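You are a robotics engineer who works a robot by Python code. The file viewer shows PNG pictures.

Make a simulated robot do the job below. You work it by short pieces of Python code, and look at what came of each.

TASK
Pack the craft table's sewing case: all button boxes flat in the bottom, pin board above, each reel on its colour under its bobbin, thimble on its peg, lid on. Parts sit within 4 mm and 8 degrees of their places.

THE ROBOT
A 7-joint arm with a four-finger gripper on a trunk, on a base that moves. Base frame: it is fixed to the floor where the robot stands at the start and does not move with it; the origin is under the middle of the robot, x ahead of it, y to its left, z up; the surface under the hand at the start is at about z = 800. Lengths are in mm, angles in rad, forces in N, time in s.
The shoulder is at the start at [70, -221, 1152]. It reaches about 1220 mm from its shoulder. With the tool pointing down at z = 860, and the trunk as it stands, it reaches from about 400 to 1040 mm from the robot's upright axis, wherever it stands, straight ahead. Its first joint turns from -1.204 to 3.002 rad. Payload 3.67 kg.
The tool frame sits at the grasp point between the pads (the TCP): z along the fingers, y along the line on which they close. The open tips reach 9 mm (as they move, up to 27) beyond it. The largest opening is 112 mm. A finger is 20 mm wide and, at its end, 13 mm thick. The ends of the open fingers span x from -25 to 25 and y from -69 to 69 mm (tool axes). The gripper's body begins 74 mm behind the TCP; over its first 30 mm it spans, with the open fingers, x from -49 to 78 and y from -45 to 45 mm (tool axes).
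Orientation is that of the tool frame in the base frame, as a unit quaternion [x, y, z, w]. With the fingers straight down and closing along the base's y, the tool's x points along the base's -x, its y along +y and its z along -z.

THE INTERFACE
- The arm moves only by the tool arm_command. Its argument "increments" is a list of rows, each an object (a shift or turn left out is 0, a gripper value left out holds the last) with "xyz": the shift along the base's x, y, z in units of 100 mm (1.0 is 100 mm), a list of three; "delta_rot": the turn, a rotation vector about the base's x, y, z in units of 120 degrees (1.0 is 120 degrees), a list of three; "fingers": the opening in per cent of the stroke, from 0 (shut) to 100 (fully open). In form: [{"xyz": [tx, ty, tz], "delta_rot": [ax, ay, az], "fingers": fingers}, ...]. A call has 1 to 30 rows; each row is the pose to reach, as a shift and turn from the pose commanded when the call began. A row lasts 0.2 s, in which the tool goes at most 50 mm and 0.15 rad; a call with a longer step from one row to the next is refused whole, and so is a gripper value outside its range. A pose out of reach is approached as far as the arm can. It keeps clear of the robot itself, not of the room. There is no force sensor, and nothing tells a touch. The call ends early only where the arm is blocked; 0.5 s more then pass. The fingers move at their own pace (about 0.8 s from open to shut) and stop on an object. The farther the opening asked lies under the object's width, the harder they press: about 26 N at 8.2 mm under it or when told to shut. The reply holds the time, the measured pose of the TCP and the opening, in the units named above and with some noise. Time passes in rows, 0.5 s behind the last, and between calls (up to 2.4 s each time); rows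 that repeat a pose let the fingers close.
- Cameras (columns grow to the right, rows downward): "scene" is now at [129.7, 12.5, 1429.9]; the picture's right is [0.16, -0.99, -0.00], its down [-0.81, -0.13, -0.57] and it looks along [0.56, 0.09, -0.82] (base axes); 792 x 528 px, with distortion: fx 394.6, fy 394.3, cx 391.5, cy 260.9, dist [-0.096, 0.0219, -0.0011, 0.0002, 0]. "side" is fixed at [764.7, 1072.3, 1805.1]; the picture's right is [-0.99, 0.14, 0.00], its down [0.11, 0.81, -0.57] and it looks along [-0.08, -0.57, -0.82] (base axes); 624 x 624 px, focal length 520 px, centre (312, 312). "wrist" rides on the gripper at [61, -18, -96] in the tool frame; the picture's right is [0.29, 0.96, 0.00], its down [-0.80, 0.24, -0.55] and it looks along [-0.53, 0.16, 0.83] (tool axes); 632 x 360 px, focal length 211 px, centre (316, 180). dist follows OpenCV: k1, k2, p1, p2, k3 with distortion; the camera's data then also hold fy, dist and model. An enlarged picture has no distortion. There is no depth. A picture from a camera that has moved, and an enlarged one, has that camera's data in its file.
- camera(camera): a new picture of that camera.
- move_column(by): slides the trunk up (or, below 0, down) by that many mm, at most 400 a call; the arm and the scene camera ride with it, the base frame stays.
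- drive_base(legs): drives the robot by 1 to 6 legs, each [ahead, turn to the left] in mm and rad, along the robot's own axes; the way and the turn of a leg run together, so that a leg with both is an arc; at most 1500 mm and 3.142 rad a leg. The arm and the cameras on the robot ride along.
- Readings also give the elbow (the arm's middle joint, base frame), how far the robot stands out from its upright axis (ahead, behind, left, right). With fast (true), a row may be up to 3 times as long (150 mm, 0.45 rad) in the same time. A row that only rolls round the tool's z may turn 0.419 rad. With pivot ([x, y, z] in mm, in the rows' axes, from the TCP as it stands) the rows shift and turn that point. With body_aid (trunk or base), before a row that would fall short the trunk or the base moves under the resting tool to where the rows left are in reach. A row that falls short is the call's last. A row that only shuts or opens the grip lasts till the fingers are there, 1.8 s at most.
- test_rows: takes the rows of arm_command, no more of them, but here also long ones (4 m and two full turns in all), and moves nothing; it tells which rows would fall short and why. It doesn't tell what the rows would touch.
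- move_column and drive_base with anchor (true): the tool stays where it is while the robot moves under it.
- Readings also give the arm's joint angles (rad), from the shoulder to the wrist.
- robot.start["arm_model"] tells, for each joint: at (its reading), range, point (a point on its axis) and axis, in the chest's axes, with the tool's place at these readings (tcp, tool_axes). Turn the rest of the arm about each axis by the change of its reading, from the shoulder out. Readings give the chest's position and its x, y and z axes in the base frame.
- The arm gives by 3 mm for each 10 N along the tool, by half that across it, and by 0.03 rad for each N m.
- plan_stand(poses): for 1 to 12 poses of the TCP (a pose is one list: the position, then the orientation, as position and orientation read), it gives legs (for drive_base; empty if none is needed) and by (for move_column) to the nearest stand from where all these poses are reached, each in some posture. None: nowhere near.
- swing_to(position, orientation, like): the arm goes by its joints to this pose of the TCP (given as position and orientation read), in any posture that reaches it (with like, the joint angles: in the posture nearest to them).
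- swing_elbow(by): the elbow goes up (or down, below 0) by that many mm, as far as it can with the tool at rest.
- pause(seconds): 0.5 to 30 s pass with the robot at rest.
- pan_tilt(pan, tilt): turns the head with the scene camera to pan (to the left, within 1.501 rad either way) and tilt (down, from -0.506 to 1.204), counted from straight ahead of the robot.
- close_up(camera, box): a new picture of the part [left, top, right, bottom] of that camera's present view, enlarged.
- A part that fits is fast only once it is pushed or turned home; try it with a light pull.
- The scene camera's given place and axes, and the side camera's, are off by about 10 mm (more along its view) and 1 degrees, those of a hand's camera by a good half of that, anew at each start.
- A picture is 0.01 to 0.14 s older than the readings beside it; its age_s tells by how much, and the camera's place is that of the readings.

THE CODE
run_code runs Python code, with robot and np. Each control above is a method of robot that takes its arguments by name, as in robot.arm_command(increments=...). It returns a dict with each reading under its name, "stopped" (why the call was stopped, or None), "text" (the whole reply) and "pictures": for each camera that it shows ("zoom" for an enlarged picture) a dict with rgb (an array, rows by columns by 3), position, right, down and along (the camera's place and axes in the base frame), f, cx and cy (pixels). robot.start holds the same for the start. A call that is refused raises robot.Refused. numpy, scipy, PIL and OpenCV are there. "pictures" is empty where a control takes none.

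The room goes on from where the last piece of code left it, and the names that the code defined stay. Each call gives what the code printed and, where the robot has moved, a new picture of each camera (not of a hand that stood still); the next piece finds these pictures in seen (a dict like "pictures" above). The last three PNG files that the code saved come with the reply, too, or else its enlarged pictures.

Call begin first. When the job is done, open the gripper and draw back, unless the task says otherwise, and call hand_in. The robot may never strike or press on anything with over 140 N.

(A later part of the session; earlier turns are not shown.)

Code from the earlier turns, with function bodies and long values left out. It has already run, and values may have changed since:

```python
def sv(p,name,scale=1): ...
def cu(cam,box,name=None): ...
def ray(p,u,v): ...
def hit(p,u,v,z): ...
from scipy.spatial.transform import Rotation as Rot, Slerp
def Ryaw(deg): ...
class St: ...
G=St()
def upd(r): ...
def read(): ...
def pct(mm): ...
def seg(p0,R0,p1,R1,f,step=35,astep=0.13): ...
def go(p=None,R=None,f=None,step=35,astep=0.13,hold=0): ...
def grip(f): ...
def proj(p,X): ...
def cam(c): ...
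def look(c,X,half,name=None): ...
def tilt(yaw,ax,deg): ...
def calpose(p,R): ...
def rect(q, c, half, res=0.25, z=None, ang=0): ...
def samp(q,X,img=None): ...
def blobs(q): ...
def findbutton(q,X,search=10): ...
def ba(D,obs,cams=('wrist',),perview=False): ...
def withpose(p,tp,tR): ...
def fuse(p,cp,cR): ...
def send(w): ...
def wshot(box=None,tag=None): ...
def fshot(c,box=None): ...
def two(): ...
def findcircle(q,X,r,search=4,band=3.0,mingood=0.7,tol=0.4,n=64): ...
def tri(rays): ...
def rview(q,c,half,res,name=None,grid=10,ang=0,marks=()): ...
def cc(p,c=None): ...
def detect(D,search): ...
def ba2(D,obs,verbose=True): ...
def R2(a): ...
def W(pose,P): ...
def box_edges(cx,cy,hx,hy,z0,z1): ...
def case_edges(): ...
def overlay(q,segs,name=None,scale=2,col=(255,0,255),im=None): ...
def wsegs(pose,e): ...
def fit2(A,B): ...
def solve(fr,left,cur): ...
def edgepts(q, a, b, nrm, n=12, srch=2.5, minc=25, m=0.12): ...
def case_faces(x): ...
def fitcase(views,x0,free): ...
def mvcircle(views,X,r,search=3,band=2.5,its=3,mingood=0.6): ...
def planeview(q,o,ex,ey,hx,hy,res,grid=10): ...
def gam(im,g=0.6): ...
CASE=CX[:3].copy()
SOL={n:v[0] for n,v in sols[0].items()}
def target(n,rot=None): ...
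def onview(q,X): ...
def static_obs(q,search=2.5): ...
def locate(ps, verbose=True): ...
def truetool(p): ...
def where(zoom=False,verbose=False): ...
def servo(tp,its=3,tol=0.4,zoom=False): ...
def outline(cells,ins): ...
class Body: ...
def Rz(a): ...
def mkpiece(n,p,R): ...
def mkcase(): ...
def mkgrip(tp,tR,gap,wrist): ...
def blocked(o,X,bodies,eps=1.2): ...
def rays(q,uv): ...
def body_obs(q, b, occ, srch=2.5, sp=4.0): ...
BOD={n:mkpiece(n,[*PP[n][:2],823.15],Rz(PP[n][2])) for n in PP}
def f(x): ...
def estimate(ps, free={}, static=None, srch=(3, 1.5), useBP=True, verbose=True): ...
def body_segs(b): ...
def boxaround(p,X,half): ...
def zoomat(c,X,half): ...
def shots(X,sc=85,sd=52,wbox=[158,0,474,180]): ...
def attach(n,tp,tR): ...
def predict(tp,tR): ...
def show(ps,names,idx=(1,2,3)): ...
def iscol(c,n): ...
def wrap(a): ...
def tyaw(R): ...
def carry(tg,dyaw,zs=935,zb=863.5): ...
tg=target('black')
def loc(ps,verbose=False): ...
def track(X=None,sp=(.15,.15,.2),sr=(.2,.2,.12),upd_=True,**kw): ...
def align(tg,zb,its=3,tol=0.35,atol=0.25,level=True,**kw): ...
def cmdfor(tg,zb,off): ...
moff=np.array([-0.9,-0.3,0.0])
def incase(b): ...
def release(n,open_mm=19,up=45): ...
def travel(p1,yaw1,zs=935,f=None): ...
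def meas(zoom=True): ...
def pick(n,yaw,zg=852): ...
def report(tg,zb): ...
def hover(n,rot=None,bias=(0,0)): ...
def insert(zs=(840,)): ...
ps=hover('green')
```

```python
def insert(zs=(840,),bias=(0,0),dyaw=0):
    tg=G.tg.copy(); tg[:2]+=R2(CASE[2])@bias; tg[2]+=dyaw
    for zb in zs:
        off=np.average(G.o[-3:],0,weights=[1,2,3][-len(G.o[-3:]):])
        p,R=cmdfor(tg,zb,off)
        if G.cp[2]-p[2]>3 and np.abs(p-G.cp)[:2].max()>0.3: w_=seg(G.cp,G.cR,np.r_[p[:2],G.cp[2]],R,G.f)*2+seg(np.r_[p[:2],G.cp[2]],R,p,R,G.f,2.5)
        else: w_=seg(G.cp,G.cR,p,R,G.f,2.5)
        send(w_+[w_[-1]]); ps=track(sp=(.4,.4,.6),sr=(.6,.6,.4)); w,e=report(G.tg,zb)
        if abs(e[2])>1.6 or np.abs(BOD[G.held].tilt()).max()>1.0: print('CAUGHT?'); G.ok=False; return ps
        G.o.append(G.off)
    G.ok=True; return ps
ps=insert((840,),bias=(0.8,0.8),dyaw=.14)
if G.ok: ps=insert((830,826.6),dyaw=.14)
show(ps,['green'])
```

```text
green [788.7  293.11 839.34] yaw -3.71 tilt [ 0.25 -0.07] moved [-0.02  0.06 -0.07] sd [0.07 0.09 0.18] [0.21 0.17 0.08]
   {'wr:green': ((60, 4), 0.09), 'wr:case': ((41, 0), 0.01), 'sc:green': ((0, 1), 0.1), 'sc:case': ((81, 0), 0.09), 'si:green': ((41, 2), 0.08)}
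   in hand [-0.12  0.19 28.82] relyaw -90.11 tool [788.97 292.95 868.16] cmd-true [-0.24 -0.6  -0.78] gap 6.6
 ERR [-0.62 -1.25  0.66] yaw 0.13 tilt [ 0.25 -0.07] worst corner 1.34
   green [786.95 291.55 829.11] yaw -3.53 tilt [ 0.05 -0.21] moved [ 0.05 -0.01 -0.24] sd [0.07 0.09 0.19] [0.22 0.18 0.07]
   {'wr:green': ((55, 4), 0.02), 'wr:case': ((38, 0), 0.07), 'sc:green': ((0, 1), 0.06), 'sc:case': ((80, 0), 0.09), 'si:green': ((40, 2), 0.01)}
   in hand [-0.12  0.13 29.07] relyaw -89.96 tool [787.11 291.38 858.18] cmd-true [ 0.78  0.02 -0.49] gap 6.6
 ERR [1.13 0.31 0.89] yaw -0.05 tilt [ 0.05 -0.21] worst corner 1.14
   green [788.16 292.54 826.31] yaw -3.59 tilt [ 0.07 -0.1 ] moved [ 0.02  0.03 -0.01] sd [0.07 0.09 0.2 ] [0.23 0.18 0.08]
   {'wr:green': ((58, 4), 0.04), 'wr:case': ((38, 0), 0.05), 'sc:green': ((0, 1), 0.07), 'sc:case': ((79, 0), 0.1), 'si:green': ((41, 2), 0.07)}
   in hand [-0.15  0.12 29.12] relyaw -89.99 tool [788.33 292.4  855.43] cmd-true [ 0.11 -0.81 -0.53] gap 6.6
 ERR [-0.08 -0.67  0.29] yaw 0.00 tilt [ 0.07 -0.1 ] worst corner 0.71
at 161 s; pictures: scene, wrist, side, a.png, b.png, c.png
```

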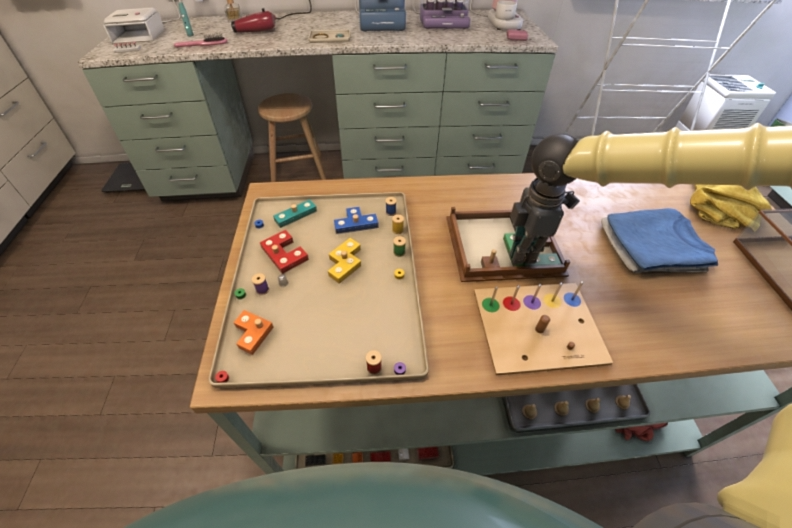

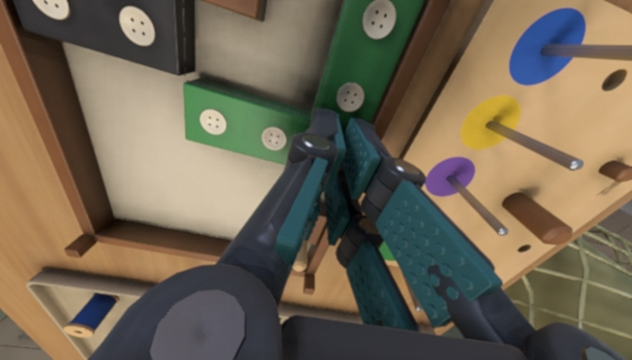

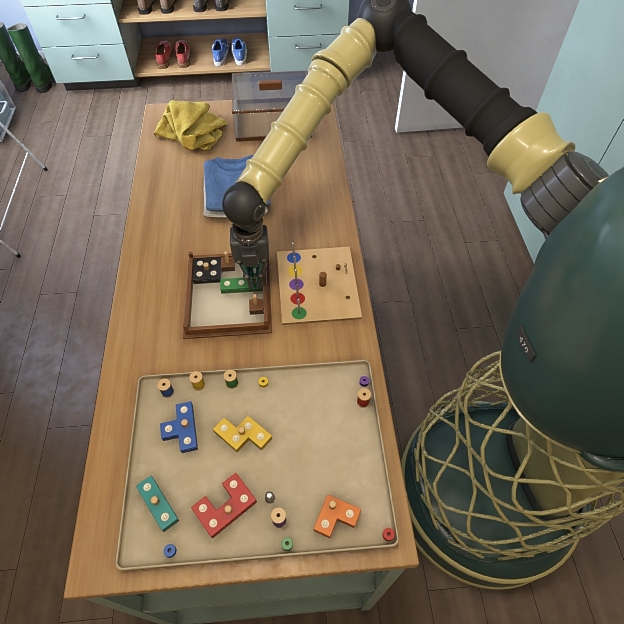

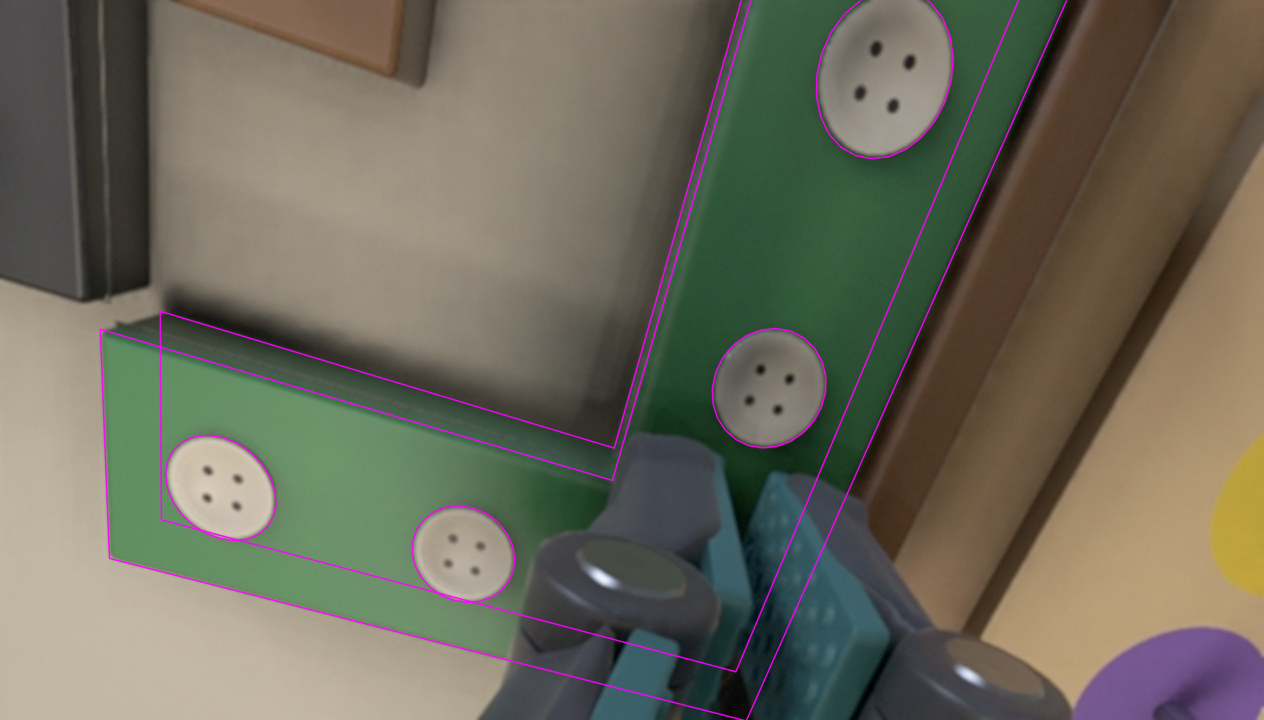

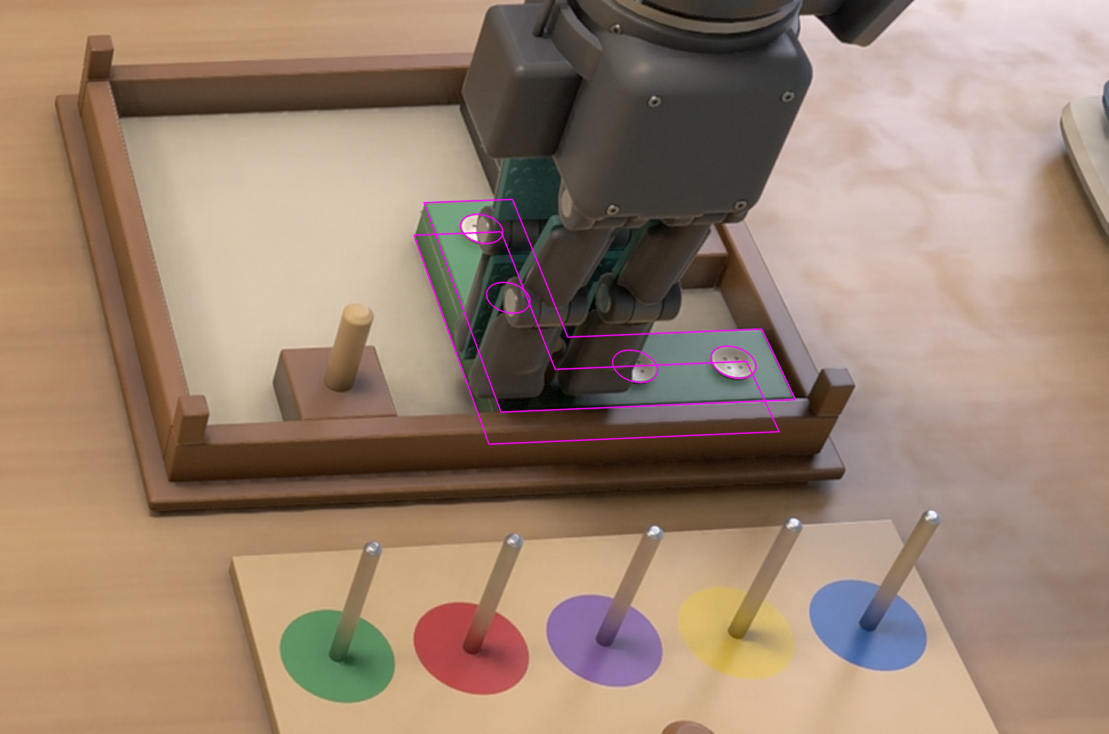

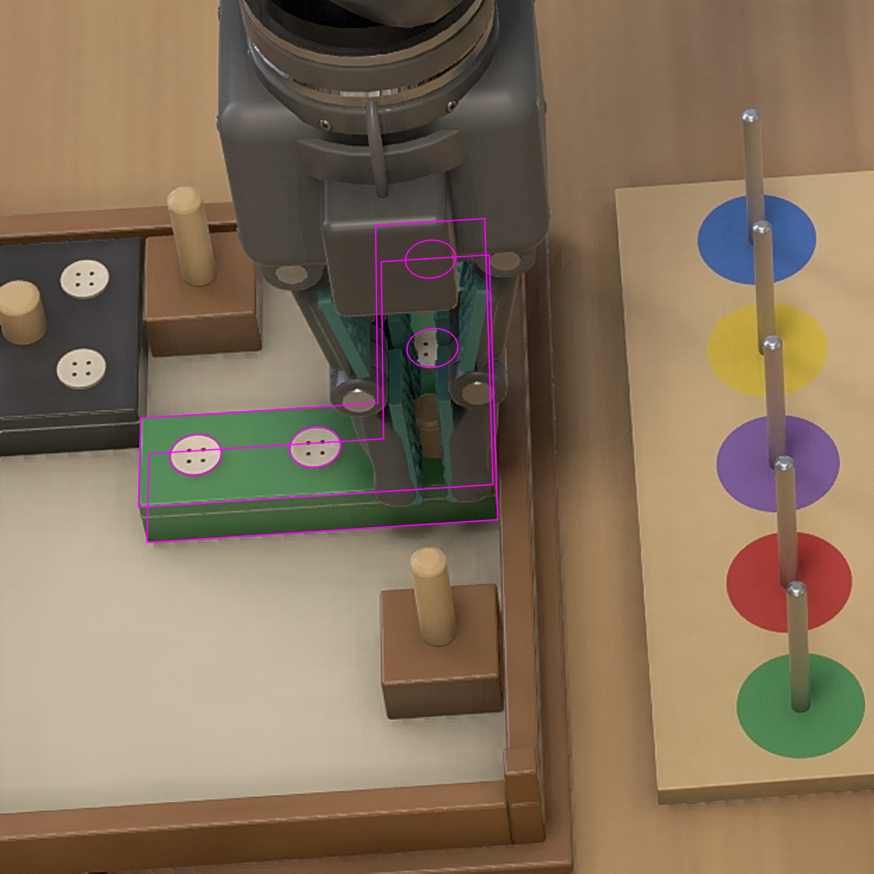

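```python
def nudge(zb=826.5,tol=0.45,its=4,gain=0.7):
    for i in range(its):
        b=BOD[G.held]; e=np.r_[G.tg[:2],zb]-b.p; a=wrap(G.tg[2]-b.yaw())
        if np.abs(e[:2]).max()<tol and abs(a)<0.25: break
        go(G.cp+gain*e,Rz(gain*a)*G.cR,hold=1); track(sp=(.3,.3,.4),sr=(.4,.4,.3)); report(G.tg,zb)
nudge()
ps=release('green'); show(ps,['green','black'],idx=(2,3))
```

```text
green [787.24 291.35 826.6 ] yaw -3.58 tilt [ 0.14 -0.17] moved [-0.17  0.05  0.01] sd [0.07 0.09 0.18] [0.21 0.16 0.08]
   {'wr:green': ((34, 4), 0.05), 'wr:case': ((39, 0), 0.06), 'sc:green': ((0, 1), 0.07), 'sc:case': ((79, 0), 0.09), 'si:green': ((41, 2), 0.09)}
   in hand [-0.17  0.18 29.07] relyaw -89.97 tool [787.48 291.14 855.67] cmd-true [ 0.91 -0.02 -0.64] gap 6.6
 ERR [ 0.83  0.52 -0.1 ] yaw -0.00 tilt [ 0.14 -0.17] worst corner 0.85
   green [787.64 292.61 826.99] yaw -3.60 tilt [ 0.16 -0.21] moved [-0.01  0.01  0.04] sd [0.07 0.09 0.18] [0.21 0.17 0.08]
   {'wr:green': ((35, 4), 0.02), 'wr:case': ((38, 0), 0.07), 'sc:green': ((0, 1), 0.05), 'sc:case': ((79, 0), 0.09), 'si:green': ((41, 2), 0.08)}
   in hand [-0.17  0.16 29.04] relyaw -90.00 tool [787.88 292.43 856.03] cmd-true [ 1.09 -0.95 -1.07] gap 6.6
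 ERR [ 0.43 -0.75 -0.49] yaw 0.02 tilt [ 0.16 -0.21] worst corner 0.78
   green [788.02 292.92 826.45] yaw -3.60 tilt [ 0.11 -0.19] moved [-0.05 -0.03  0.01] sd [0.07 0.09 0.18] [0.2  0.16 0.07]
   {'wr:green': ((59, 4), 0.05), 'wr:case': ((38, 0), 0.04), 'sc:green': ((0, 1), 0.06), 'sc:case': ((79, 0), 0.1), 'si:green': ((41, 2), 0.08)}
   in hand [-0.15  0.15 29.1 ] relyaw -89.99 tool [788.24 292.79 855.55] cmd-true [ 1.03 -1.83 -0.93] gap 6.6
 ERR [ 0.06 -1.06  0.05] yaw 0.02 tilt [ 0.11 -0.19] worst corner 1.12
   green [788.29 291.12 826.27] yaw -3.56 tilt [ 0.05 -0.15] moved [-0.1  -0.01  0.08] sd [0.07 0.09 0.17] [0.2  0.16 0.07]
   {'wr:green': ((59, 4), 0.03), 'wr:case': ((39, 0), 0.06), 'sc:green': ((0, 1), 0.07), 'sc:case': ((79, 0), 0.09), 'si:green': ((41, 2), 0.07)}
   in hand [-0.14  0.17 29.05] relyaw -89.98 tool [788.5  291.   855.32] cmd-true [ 0.81 -0.78 -0.66] gap 6.6
 ERR [-0.21  0.74  0.23] yaw -0.02 tilt [ 0.05 -0.15] worst corner 0.69
   green [787.68 291.45 826.02] yaw -3.61 tilt [-0.04  0.14] moved [-0.61  0.33 -0.25] sd [0.07 0.08 0.17] [0.22 0.16 0.07]
   {'wr:green': ((60, 8), 0.06), 'wr:case': ((40, 0), 0.1), 'sc:green': ((0, 2), 0.05), 'sc:case': ((83, 0), 0.09), 'si:green': ((40, 2), 0.05)}
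green in case [-68.36 -17.44 826.02  -0.02] want (-68, -17, 0)
at 167 s; pictures: scene, wrist, side, a.png, b.png
```

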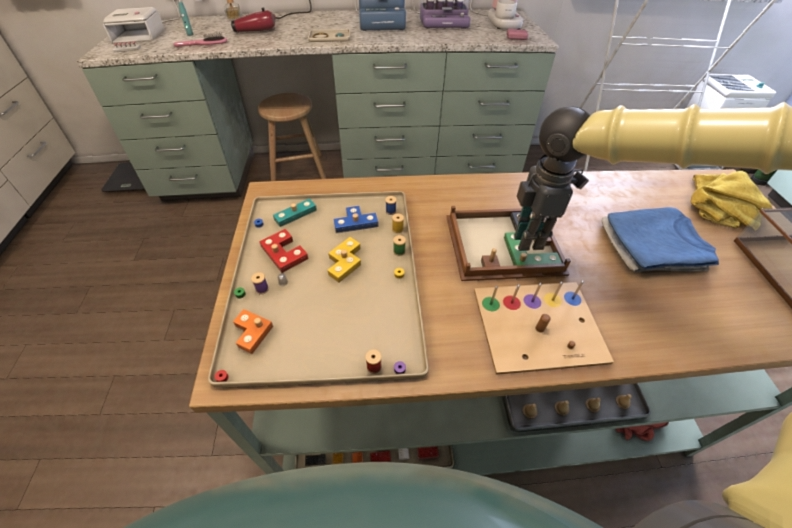

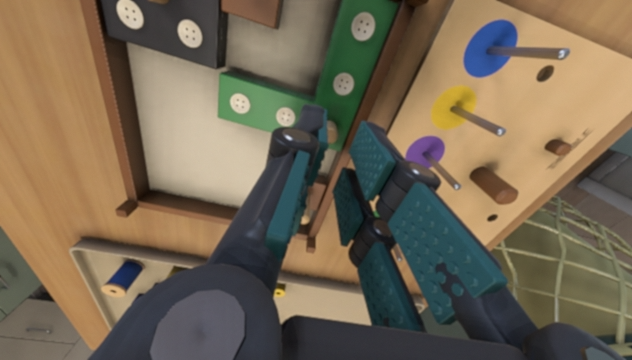

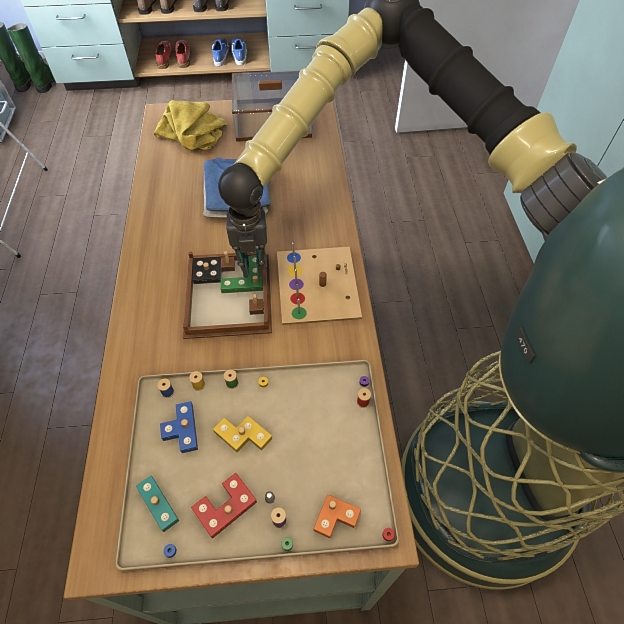

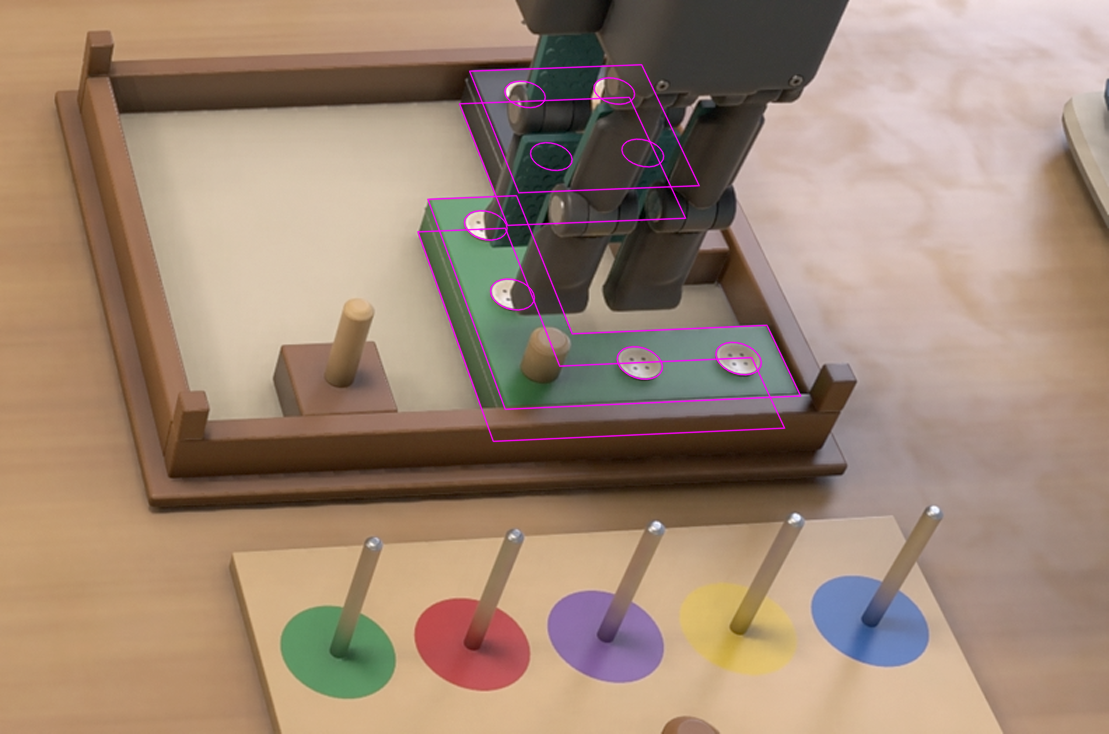

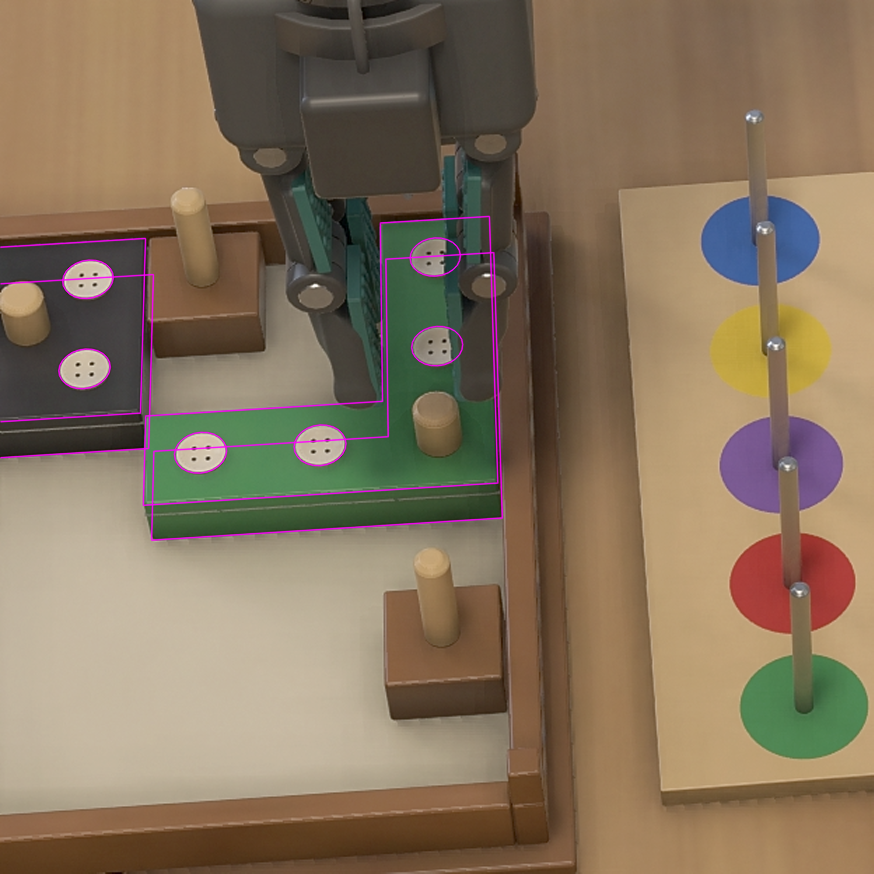

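```python
def probe(label):
    meas(zoom=False); w=G.ws[0]
    print(label,'true-cmd',-G.off,'read-cmd',G.p-G.cp,'rot',np.degrees((G.tR*G.cR.inv()).as_rotvec()),'q',G.r['joint angles'][:4],'chest',G.r['chest position'])
go(G.cp+[30,0,15],hold=1); probe('start')
for i in range(2): upd(robot.pause(seconds=1.0)); G.vid+=1; probe('pause')
for i in range(4): go(); probe('zero ')
for i in range(3): go(hold=8); probe('zero8')
for i in range(6): go(G.cp-[0,0,2]); probe('down2')
for i in range(4): go(G.cp+[0,0,0.3]); probe('up.3 ')
```

```text
start true-cmd [ 0.02  1.99 -0.57] read-cmd [-1.31  1.78 -0.26] rot [ 0.11  0.1  -0.16] q [2.164, 1.044, 0.766, 1.922] chest [133.1, 666.2, 1157.0]
pause true-cmd [ 0.59  2.03 -1.2 ] read-cmd [-0.41  1.98 -0.46] rot [ 0.12  0.08 -0.14] q [2.164, 1.044, 0.766, 1.922] chest [133.0, 666.2, 1157.0]
pause true-cmd [ 0.97  2.36 -0.77] read-cmd [-0.01  2.28  0.04] rot [ 0.13  0.08 -0.14] q [2.164, 1.042, 0.766, 1.922] chest [133.0, 666.2, 1157.0]
zero  true-cmd [ 0.99  2.61 -0.63] read-cmd [ 0.79  3.78 -1.06] rot [ 0.08  0.07 -0.15] q [2.164, 1.042, 0.766, 1.922] chest [133.1, 666.2, 1157.0]
zero  true-cmd [ 0.55  2.46 -0.6 ] read-cmd [ 0.29  3.58 -1.06] rot [ 0.07  0.08 -0.14] q [2.166, 1.044, 0.766, 1.922] chest [133.0, 666.2, 1157.0]
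zero  true-cmd [ 0.57  2.33 -0.65] read-cmd [ 0.39  3.48 -1.16] rot [ 0.07  0.08 -0.15] q [2.166, 1.044, 0.766, 1.922] chest [133.1, 666.1, 1157.0]
zero  true-cmd [ 0.54  2.36 -0.63] read-cmd [ 0.29  3.48 -1.16] rot [ 0.07  0.08 -0.15] q [2.166, 1.044, 0.766, 1.922] chest [133.0, 666.2, 1157.0]
zero8 true-cmd [ 0.53  2.38 -0.68] read-cmd [ 0.29  3.48 -1.16] rot [ 0.07  0.08 -0.14] q [2.166, 1.044, 0.766, 1.922] chest [133.0, 666.2, 1157.0]
zero8 true-cmd [ 0.54  2.37 -0.65] read-cmd [ 0.29  3.48 -1.16] rot [ 0.07  0.08 -0.15] q [2.166, 1.044, 0.766, 1.922] chest [133.0, 666.2, 1157.0]
zero8 true-cmd [ 0.54  2.36 -0.69] read-cmd [ 0.29  3.48 -1.16] rot [ 0.07  0.08 -0.15] q [2.166, 1.044, 0.766, 1.922] chest [133.0, 666.2, 1157.0]
down2 true-cmd [ 0.76  1.77 -0.13] read-cmd [-0.91  1.98  0.34] rot [ 0.09  0.07 -0.14] q [2.164, 1.044, 0.764, 1.92] chest [133.0, 666.2, 1157.0]
down2 true-cmd [1.18 2.05 0.05] read-cmd [0.49 2.18 0.14] rot [ 0.14  0.11 -0.14] q [2.161, 1.042, 0.763, 1.92] chest [133.1, 666.2, 1157.0]
down2 true-cmd [ 0.38  0.71 -0.25] read-cmd [-0.11  0.48  0.14] rot [ 0.12  0.11 -0.15] q [2.161, 1.044, 0.759, 1.92] chest [132.8, 666.1, 1157.0]
down2 true-cmd [0.57 1.41 0.38] read-cmd [0.49 1.98 0.84] rot [ 0.1   0.08 -0.15] q [2.159, 1.042, 0.759, 1.92] chest [133.0, 666.2, 1157.0]
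down2 true-cmd [-0.33  1.02 -0.4 ] read-cmd [-0.91  1.98 -0.76] rot [ 0.09  0.12 -0.15] q [2.157, 1.042, 0.756, 1.922] chest [132.9, 666.0, 1157.0]
down2 true-cmd [ 0.41  1.29 -0.48] read-cmd [ 0.59  0.48 -0.46] rot [ 0.12  0.13 -0.15] q [2.155, 1.04, 0.754, 1.92] chest [133.2, 666.4, 1157.0]
up.3  true-cmd [0.03 0.98 0.37] read-cmd [-1.11  0.68 -0.06] rot [ 0.14  0.07 -0.15] q [2.157, 1.04, 0.752, 1.92] chest [132.6, 665.9, 1157.0]
up.3  true-cmd [0.23 1.16 0.51] read-cmd [-1.11  0.68  0.14] rot [ 0.15  0.09 -0.16] q [2.159, 1.04, 0.752, 1.922] chest [133.2, 666.3, 1157.0]
up.3  true-cmd [0.44 1.39 0.31] read-cmd [-0.71  0.98 -0.16] rot [ 0.15  0.09 -0.15] q [2.159, 1.038, 0.75, 1.92] chest [132.9, 666.1, 1157.0]
up.3  true-cmd [0.93 1.18 0.56] read-cmd [ 0.59  0.08 -0.16] rot [ 0.13  0.08 -0.16] q [2.161, 1.038, 0.75, 1.92] chest [133.1, 666.3, 1157.0]
at 185 s; pictures: scene, wrist, side
```

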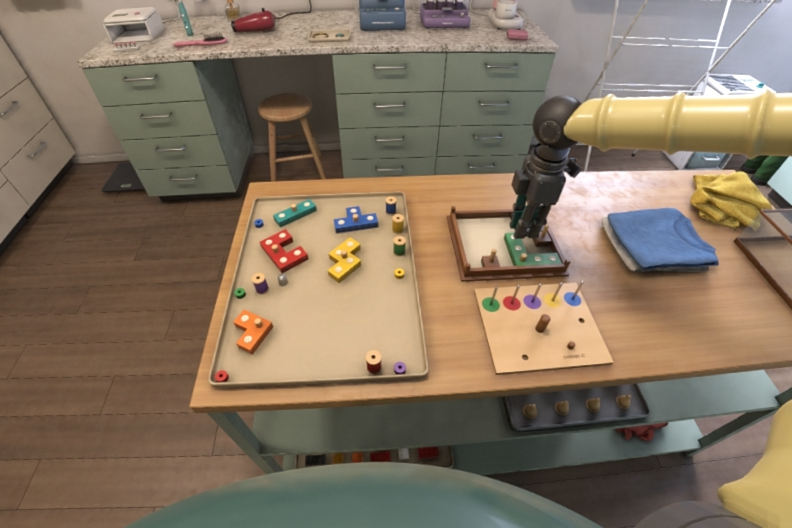

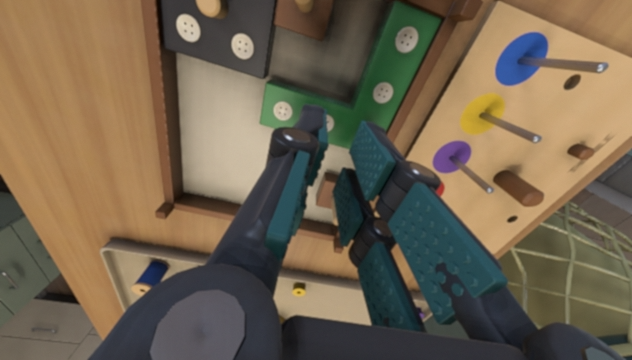

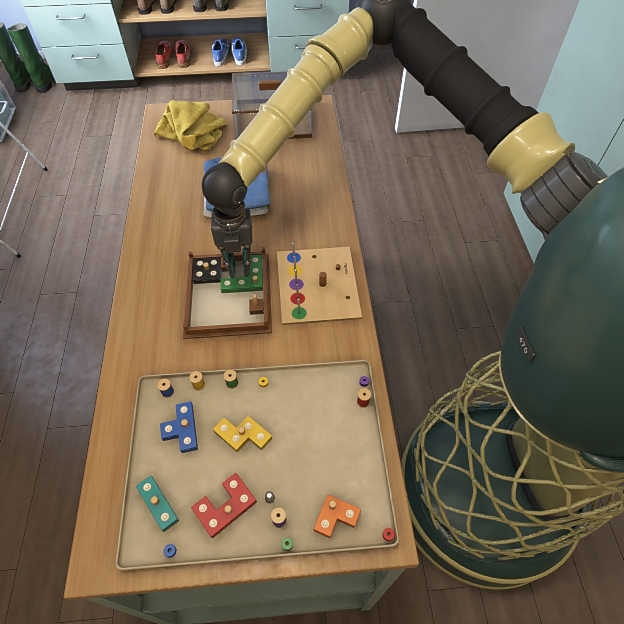

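```python
def pick(n,yaw,zg=852):
    b=BOD[n]; xy=b.p[:2].copy(); G.held=None
    travel(np.r_[xy,876],yaw,f=22); o=[meas()]
    go(np.r_[xy,860]+o[0],step=6,hold=3); o.append(meas())
    go(np.r_[xy,zg]+np.average(o,0,weights=[1,2]),step=4,hold=3); o.append(meas())
    e=np.r_[xy,zg]-G.tp; print('err',e)
    for i in range(2):
        if np.abs(e).max()>0.8:
            go(G.cp+0.7*e,hold=3); o.append(meas()); e=np.r_[xy,zg]-G.tp; print('err',e)
    attach(n,G.tp,G.tR); G.hp[:2]=0
    grip(pct(3.0)); print('gap',G.gap)
    assert 6.0<G.gap<8.8
    go(G.cp+[0,0,22],step=5,hold=2)
    return track(sp=(.5,.5,.5),sr=(1,1,1))
ps=pick('orange',BOD['orange'].yaw()+180); show(ps,['orange'],idx=(1,2))
```

```text
elbow [699.5, 406.9, 1323.1] [1.93, 0.152, 1.094, 1.948, -1.36, -1.066, -0.916]
err [ 1.19  0.08 -0.28]
err [-0.17  0.   -0.22]
gap 7.1
   orange [690.18 832.54 844.62] yaw -31.26 tilt [-0.14 -0.23] moved [-0.63 -0.73  0.31] sd [0.12 0.11 0.31] [0.39 0.27 0.15]
   {'wr:orange': ((30, 0), 0.05), 'sc:orange': ((24, 1), 0.03), 'si:orange': ((16, 1), 0.05)}
   in hand [ 0.1   0.26 28.67] relyaw -179.46 tool [690.25 832.81 873.3 ] cmd-true [-0.52 -0.    0.57] gap 7.1
at 199 s; pictures: scene, wrist, side, a.png, b.png
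```

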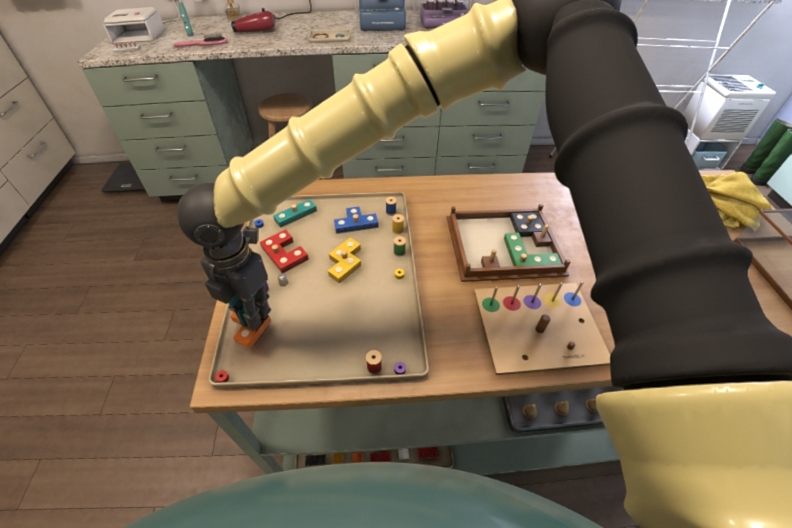

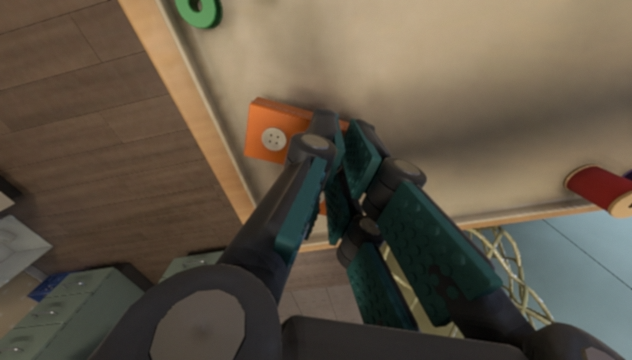

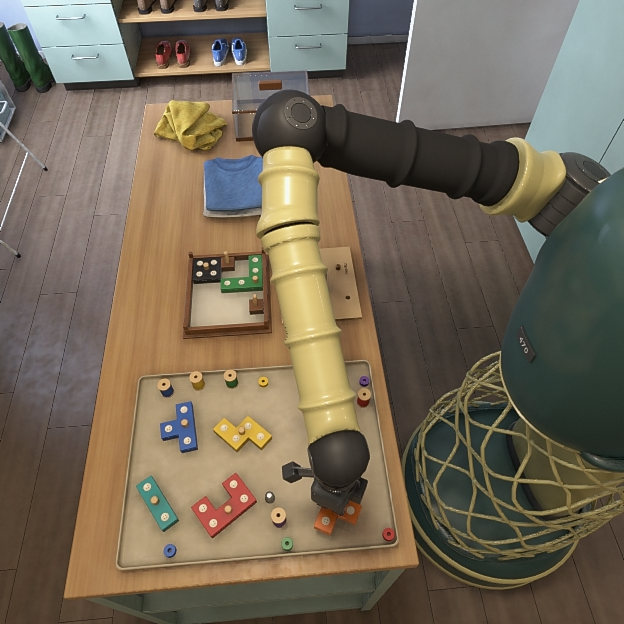

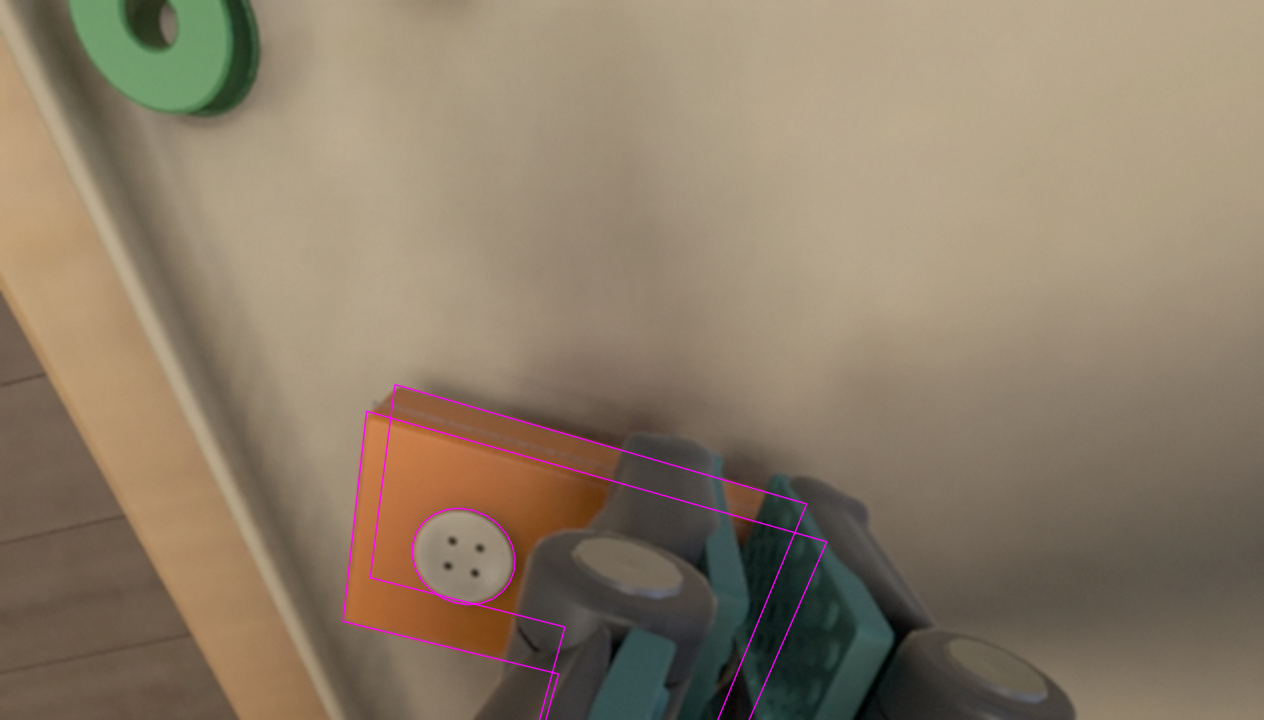

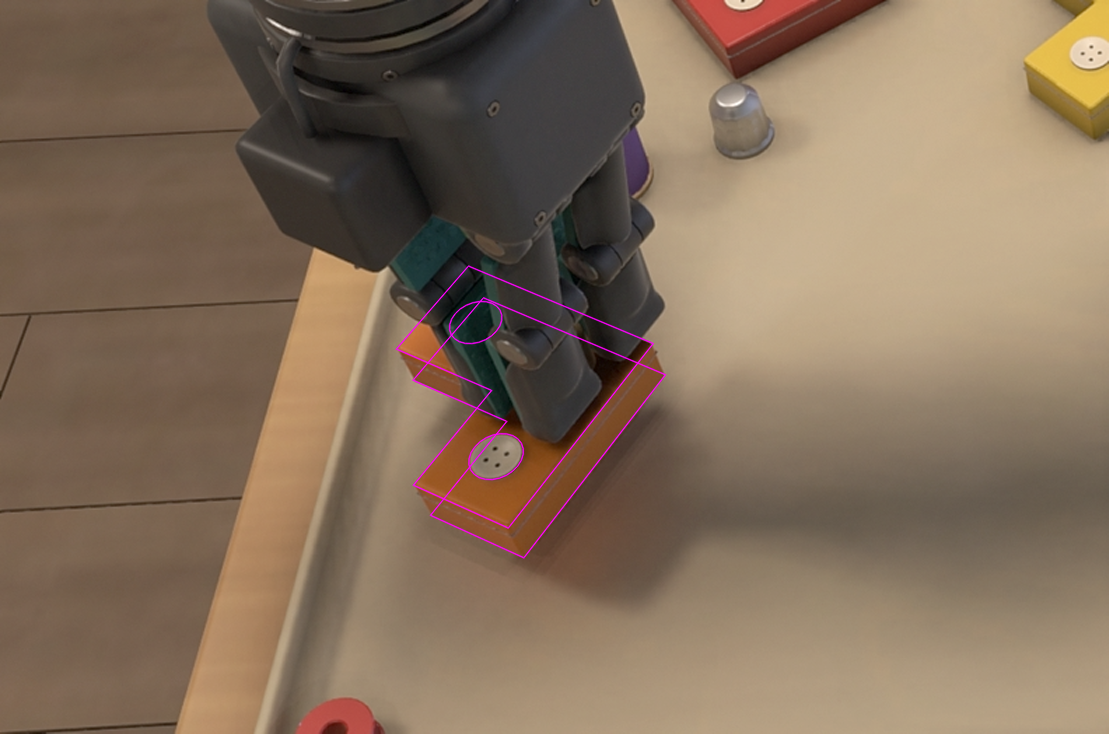

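```python
import io,contextlib
def quiet(fn,*a,**k):
    with contextlib.redirect_stdout(io.StringIO()) as s_: r=fn(*a,**k)
    G.log=s_.getvalue(); return r
def step_to(zb,gain=0.7,lat=True,hold=3):
    b=BOD[G.held]; e=np.r_[G.tg[:2],zb]-b.p; a=wrap(G.tg[2]-b.yaw()); e[:2]*=gain
    if abs(e[2])<1.5: e[2]*=gain
    dR=Rz(a*0.9)
    if np.abs(b.tilt()).max()>0.6: dR=Rz(G.tg[2])*b.R.inv()
    arm=G.tp-b.p; p=G.cp+e+dR.apply(arm)-arm; R=dR*G.cR
    if e[2]<-2.5: w_=seg(G.cp,G.cR,np.r_[p[:2],G.cp[2]],R,G.f)+seg(np.r_[p[:2],G.cp[2]],R,p,R,G.f,3)
    else: w_=seg(G.cp,G.cR,p,R,G.f,3)
    send(w_+[w_[-1]]*hold); ps=quiet(track,sp=(.3,.3,.4),sr=(.5,.5,.3)); return report(G.tg,zb)
def hover(n,rot=None,bias=(0,0),tol=0.55):
    tg=target(n,rot); tg[:2]+=R2(CASE[2])@bias; G.tg=tg
    carry(tg,wrap(tg[2]-BOD[n].yaw()))
    track(sp=(.4,.4,.4),sr=(.6,.6,.6)); report(tg,863.5)
    step_to(849)
    for i in range(6):
        w,e=step_to(846)
        if w<tol: break
    print(G.log); return G.ps
def insert():
    G.ok=False
    for zb,g in ((842,0.5),(835,0.5),(829,.6),(826.6,.6)):
        w,e=step_to(zb,g)
        if abs(e[2])>1.5 or np.abs(BOD[G.held].tilt()).max()>1.0: print('CAUGHT?',G.log); return G.ps
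    G.ok=True; print(G.log); return G.ps
ps=hover('orange',bias=(-0.3,0)); show(ps,['orange'])
```

```text
elbow [458.2, 22.6, 1327.6] [2.285, 0.998, 0.534, 1.895, -1.318, -1.087, 0.721]
   orange [819.28 256.61 863.18] yaw 176.41 tilt [0.23 0.17] moved [ 0.29 -0.11 -0.62] sd [0.11 0.16 0.21] [0.41 0.33 0.22]
   {'wr:orange': ((20, 0), 0.11), 'wr:case': ((47, 0), 0.02), 'sc:orange': ((18, 0), 0.14), 'sc:case': ((80, 0), 0.09), 'si:orange': ((23, 1), 0.15)}
   in hand [-0.17  0.12 29.25] relyaw -179.71 tool [819.13 256.44 892.43] cmd-true [ 0.53 -0.88 -0.26] gap 7.1
 ERR [ 0.3  -0.79  0.32] yaw 0.01 tilt [0.23 0.17] worst corner 0.71
 ERR [-0.08  0.25 -0.7 ] yaw 0.08 tilt [0.27 0.14] worst corner 0.36
 ERR [-0.51  0.43 -0.07] yaw 0.03 tilt [0.23 0.2 ] worst corner 0.49
   orange [820.1  255.4  846.07] yaw 176.38 tilt [0.23 0.2 ] moved [ 0.   -0.04 -0.02] sd [0.1  0.16 0.22] [0.42 0.31 0.19]
   {'wr:orange': ((13, 0), 0.04), 'wr:case': ((41, 0), 0.05), 'sc:orange': ((3, 0), 0.21), 'sc:case': ((80, 0), 0.09), 'si:orange': ((13, 1), 0.07)}
   in hand [-0.28 -0.02 29.39] relyaw -179.74 tool [819.86 255.37 875.46] cmd-true [-0.04 -0.19 -1.17] gap 7.1
at 213 s; pictures: scene, wrist, side, a.png, b.png, c.png
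```

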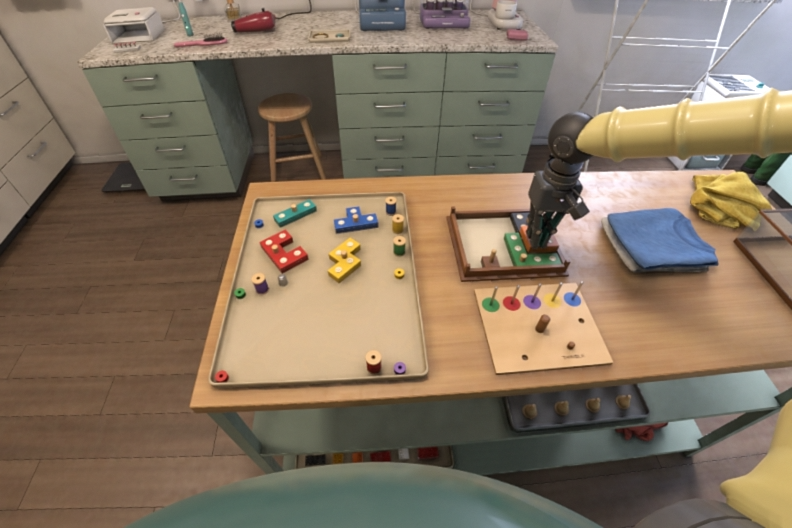

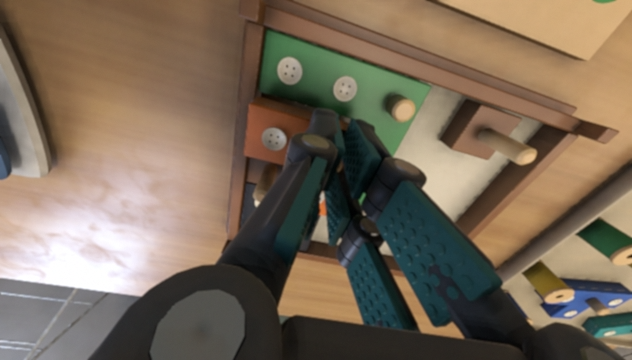

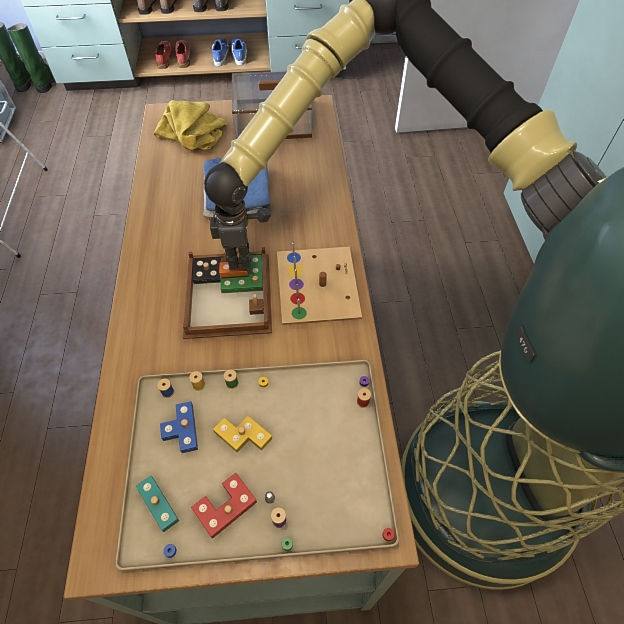

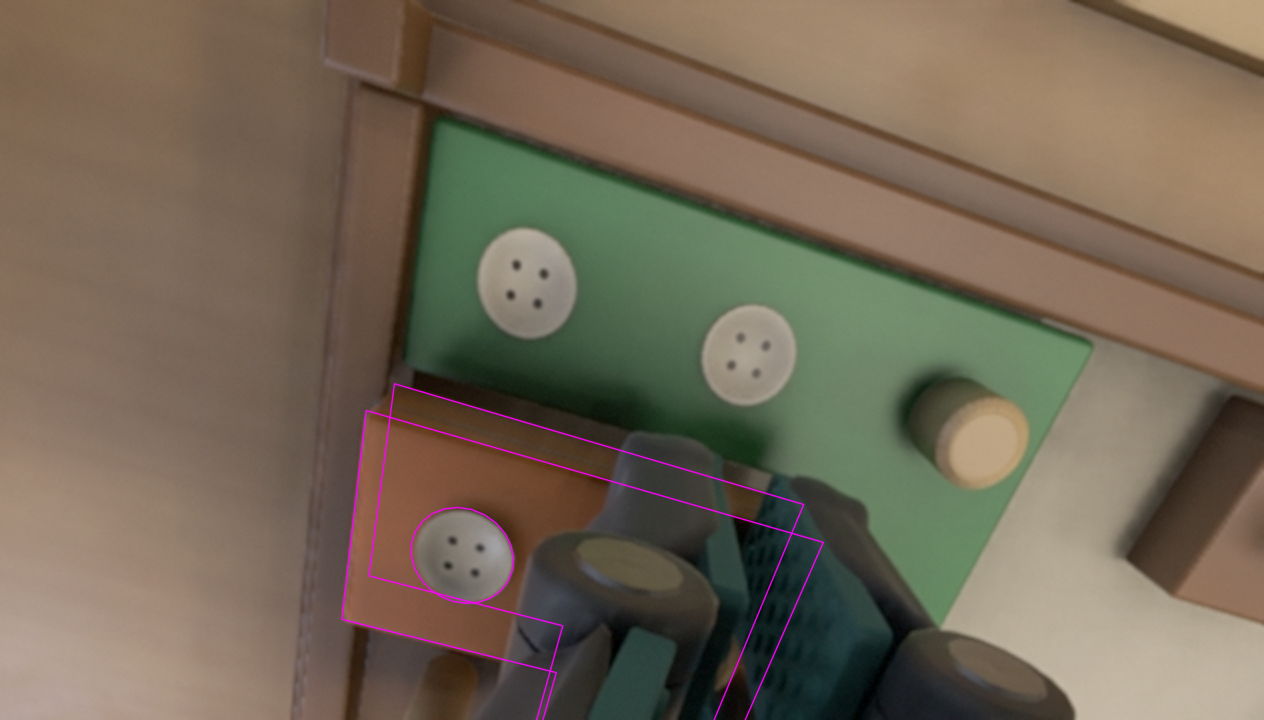

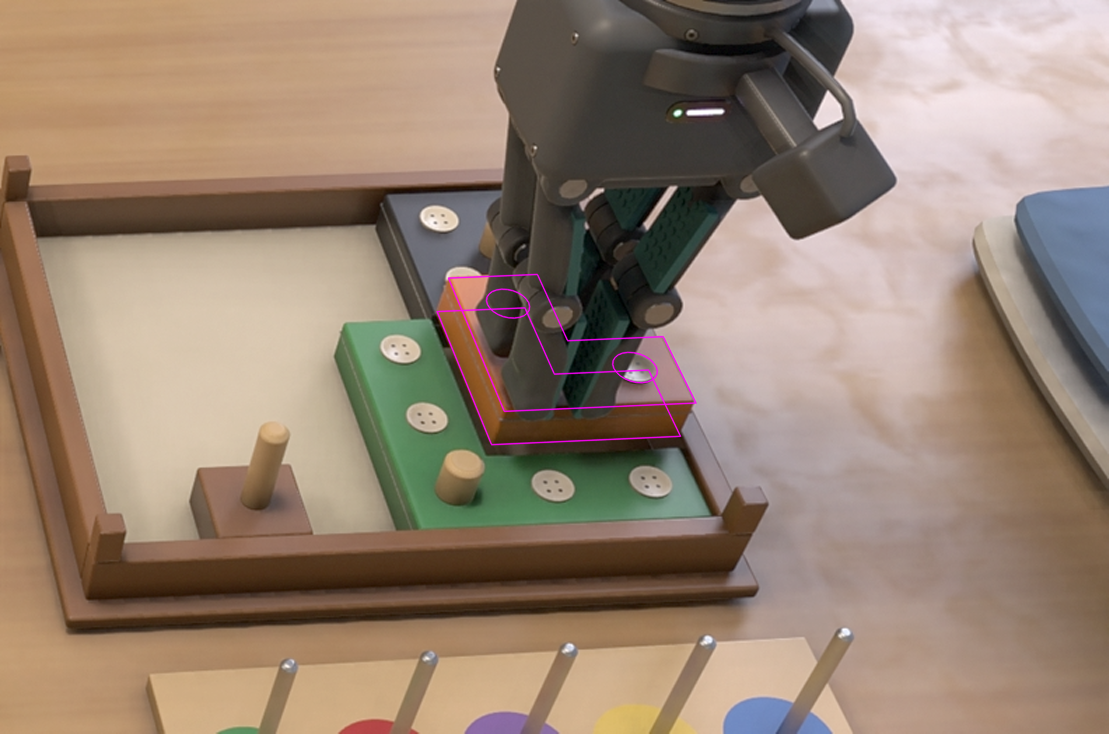

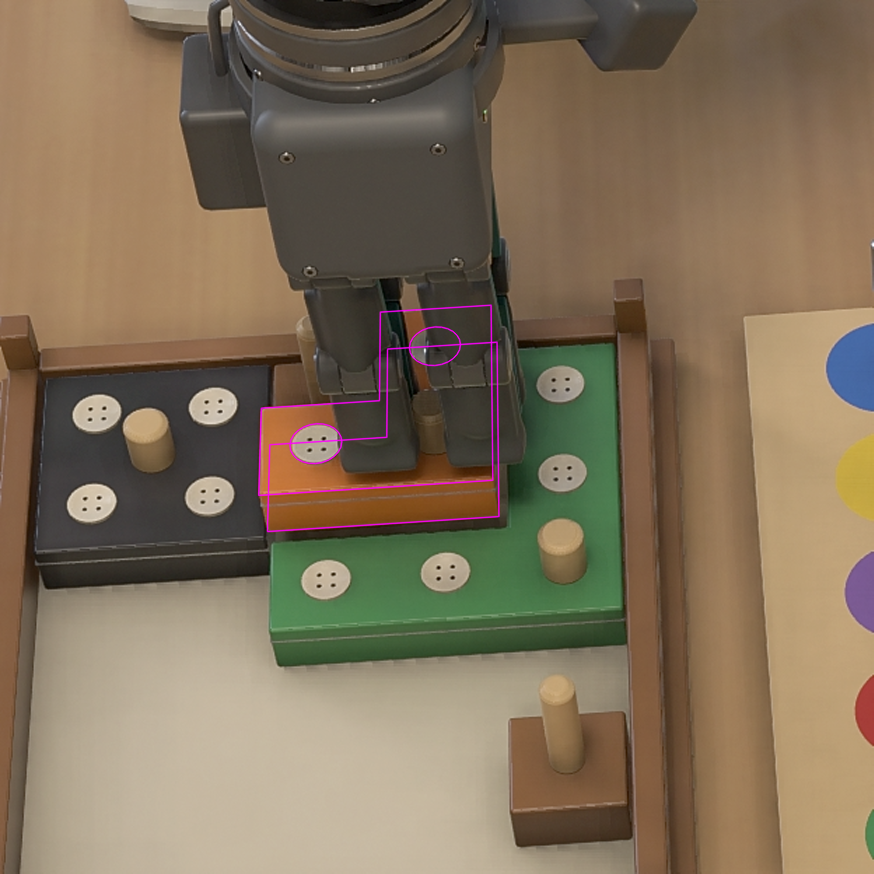

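```python
ps=insert()
if G.ok: ps=release('orange')
show(ps,['orange'],idx=(2,3))
```

```text
ERR [-0.5   0.7   0.55] yaw -0.11 tilt [0.03 0.36] worst corner 0.81
 ERR [ 0.01  0.38 -0.42] yaw -0.03 tilt [0.04 0.4 ] worst corner 0.52
 ERR [-0.53 -0.53  0.3 ] yaw -0.14 tilt [-0.03  0.24] worst corner 0.63
 ERR [-0.05 -0.05 -0.09] yaw 0.22 tilt [0.3  0.13] worst corner 0.24
   orange [819.63 255.87 826.69] yaw 176.20 tilt [0.3  0.13] moved [ 0.11  0.26 -0.37] sd [0.11 0.26 0.32] [0.5  0.44 0.28]
   {'wr:case': ((41, 0), 0.13), 'sc:case': ((80, 0), 0.08), 'si:orange': ((4, 1), 0.06)}
   in hand [-0.55  0.45 29.92] relyaw -179.31 tool [819.08 255.36 856.6 ] cmd-true [-0.09  0.29 -1.35] gap 7.1

   orange [820.02 255.53 825.98] yaw 176.15 tilt [ 0.35 -0.2 ] moved [ 0.39 -0.34 -0.71] sd [0.12 0.11 0.27] [0.48 0.42 0.28]
   {'wr:orange': ((10, 2), 0.12), 'wr:case': ((47, 0), 0.13), 'sc:orange': ((0, 1), 0.12), 'sc:case': ((79, 0), 0.1), 'si:orange': ((4, 1), 0.05)}
orange in case [-33.85 -51.27 825.98 179.73] want (-34, -51, 180)
at 222 s; pictures: scene, wrist, side, a.png, b.png
```

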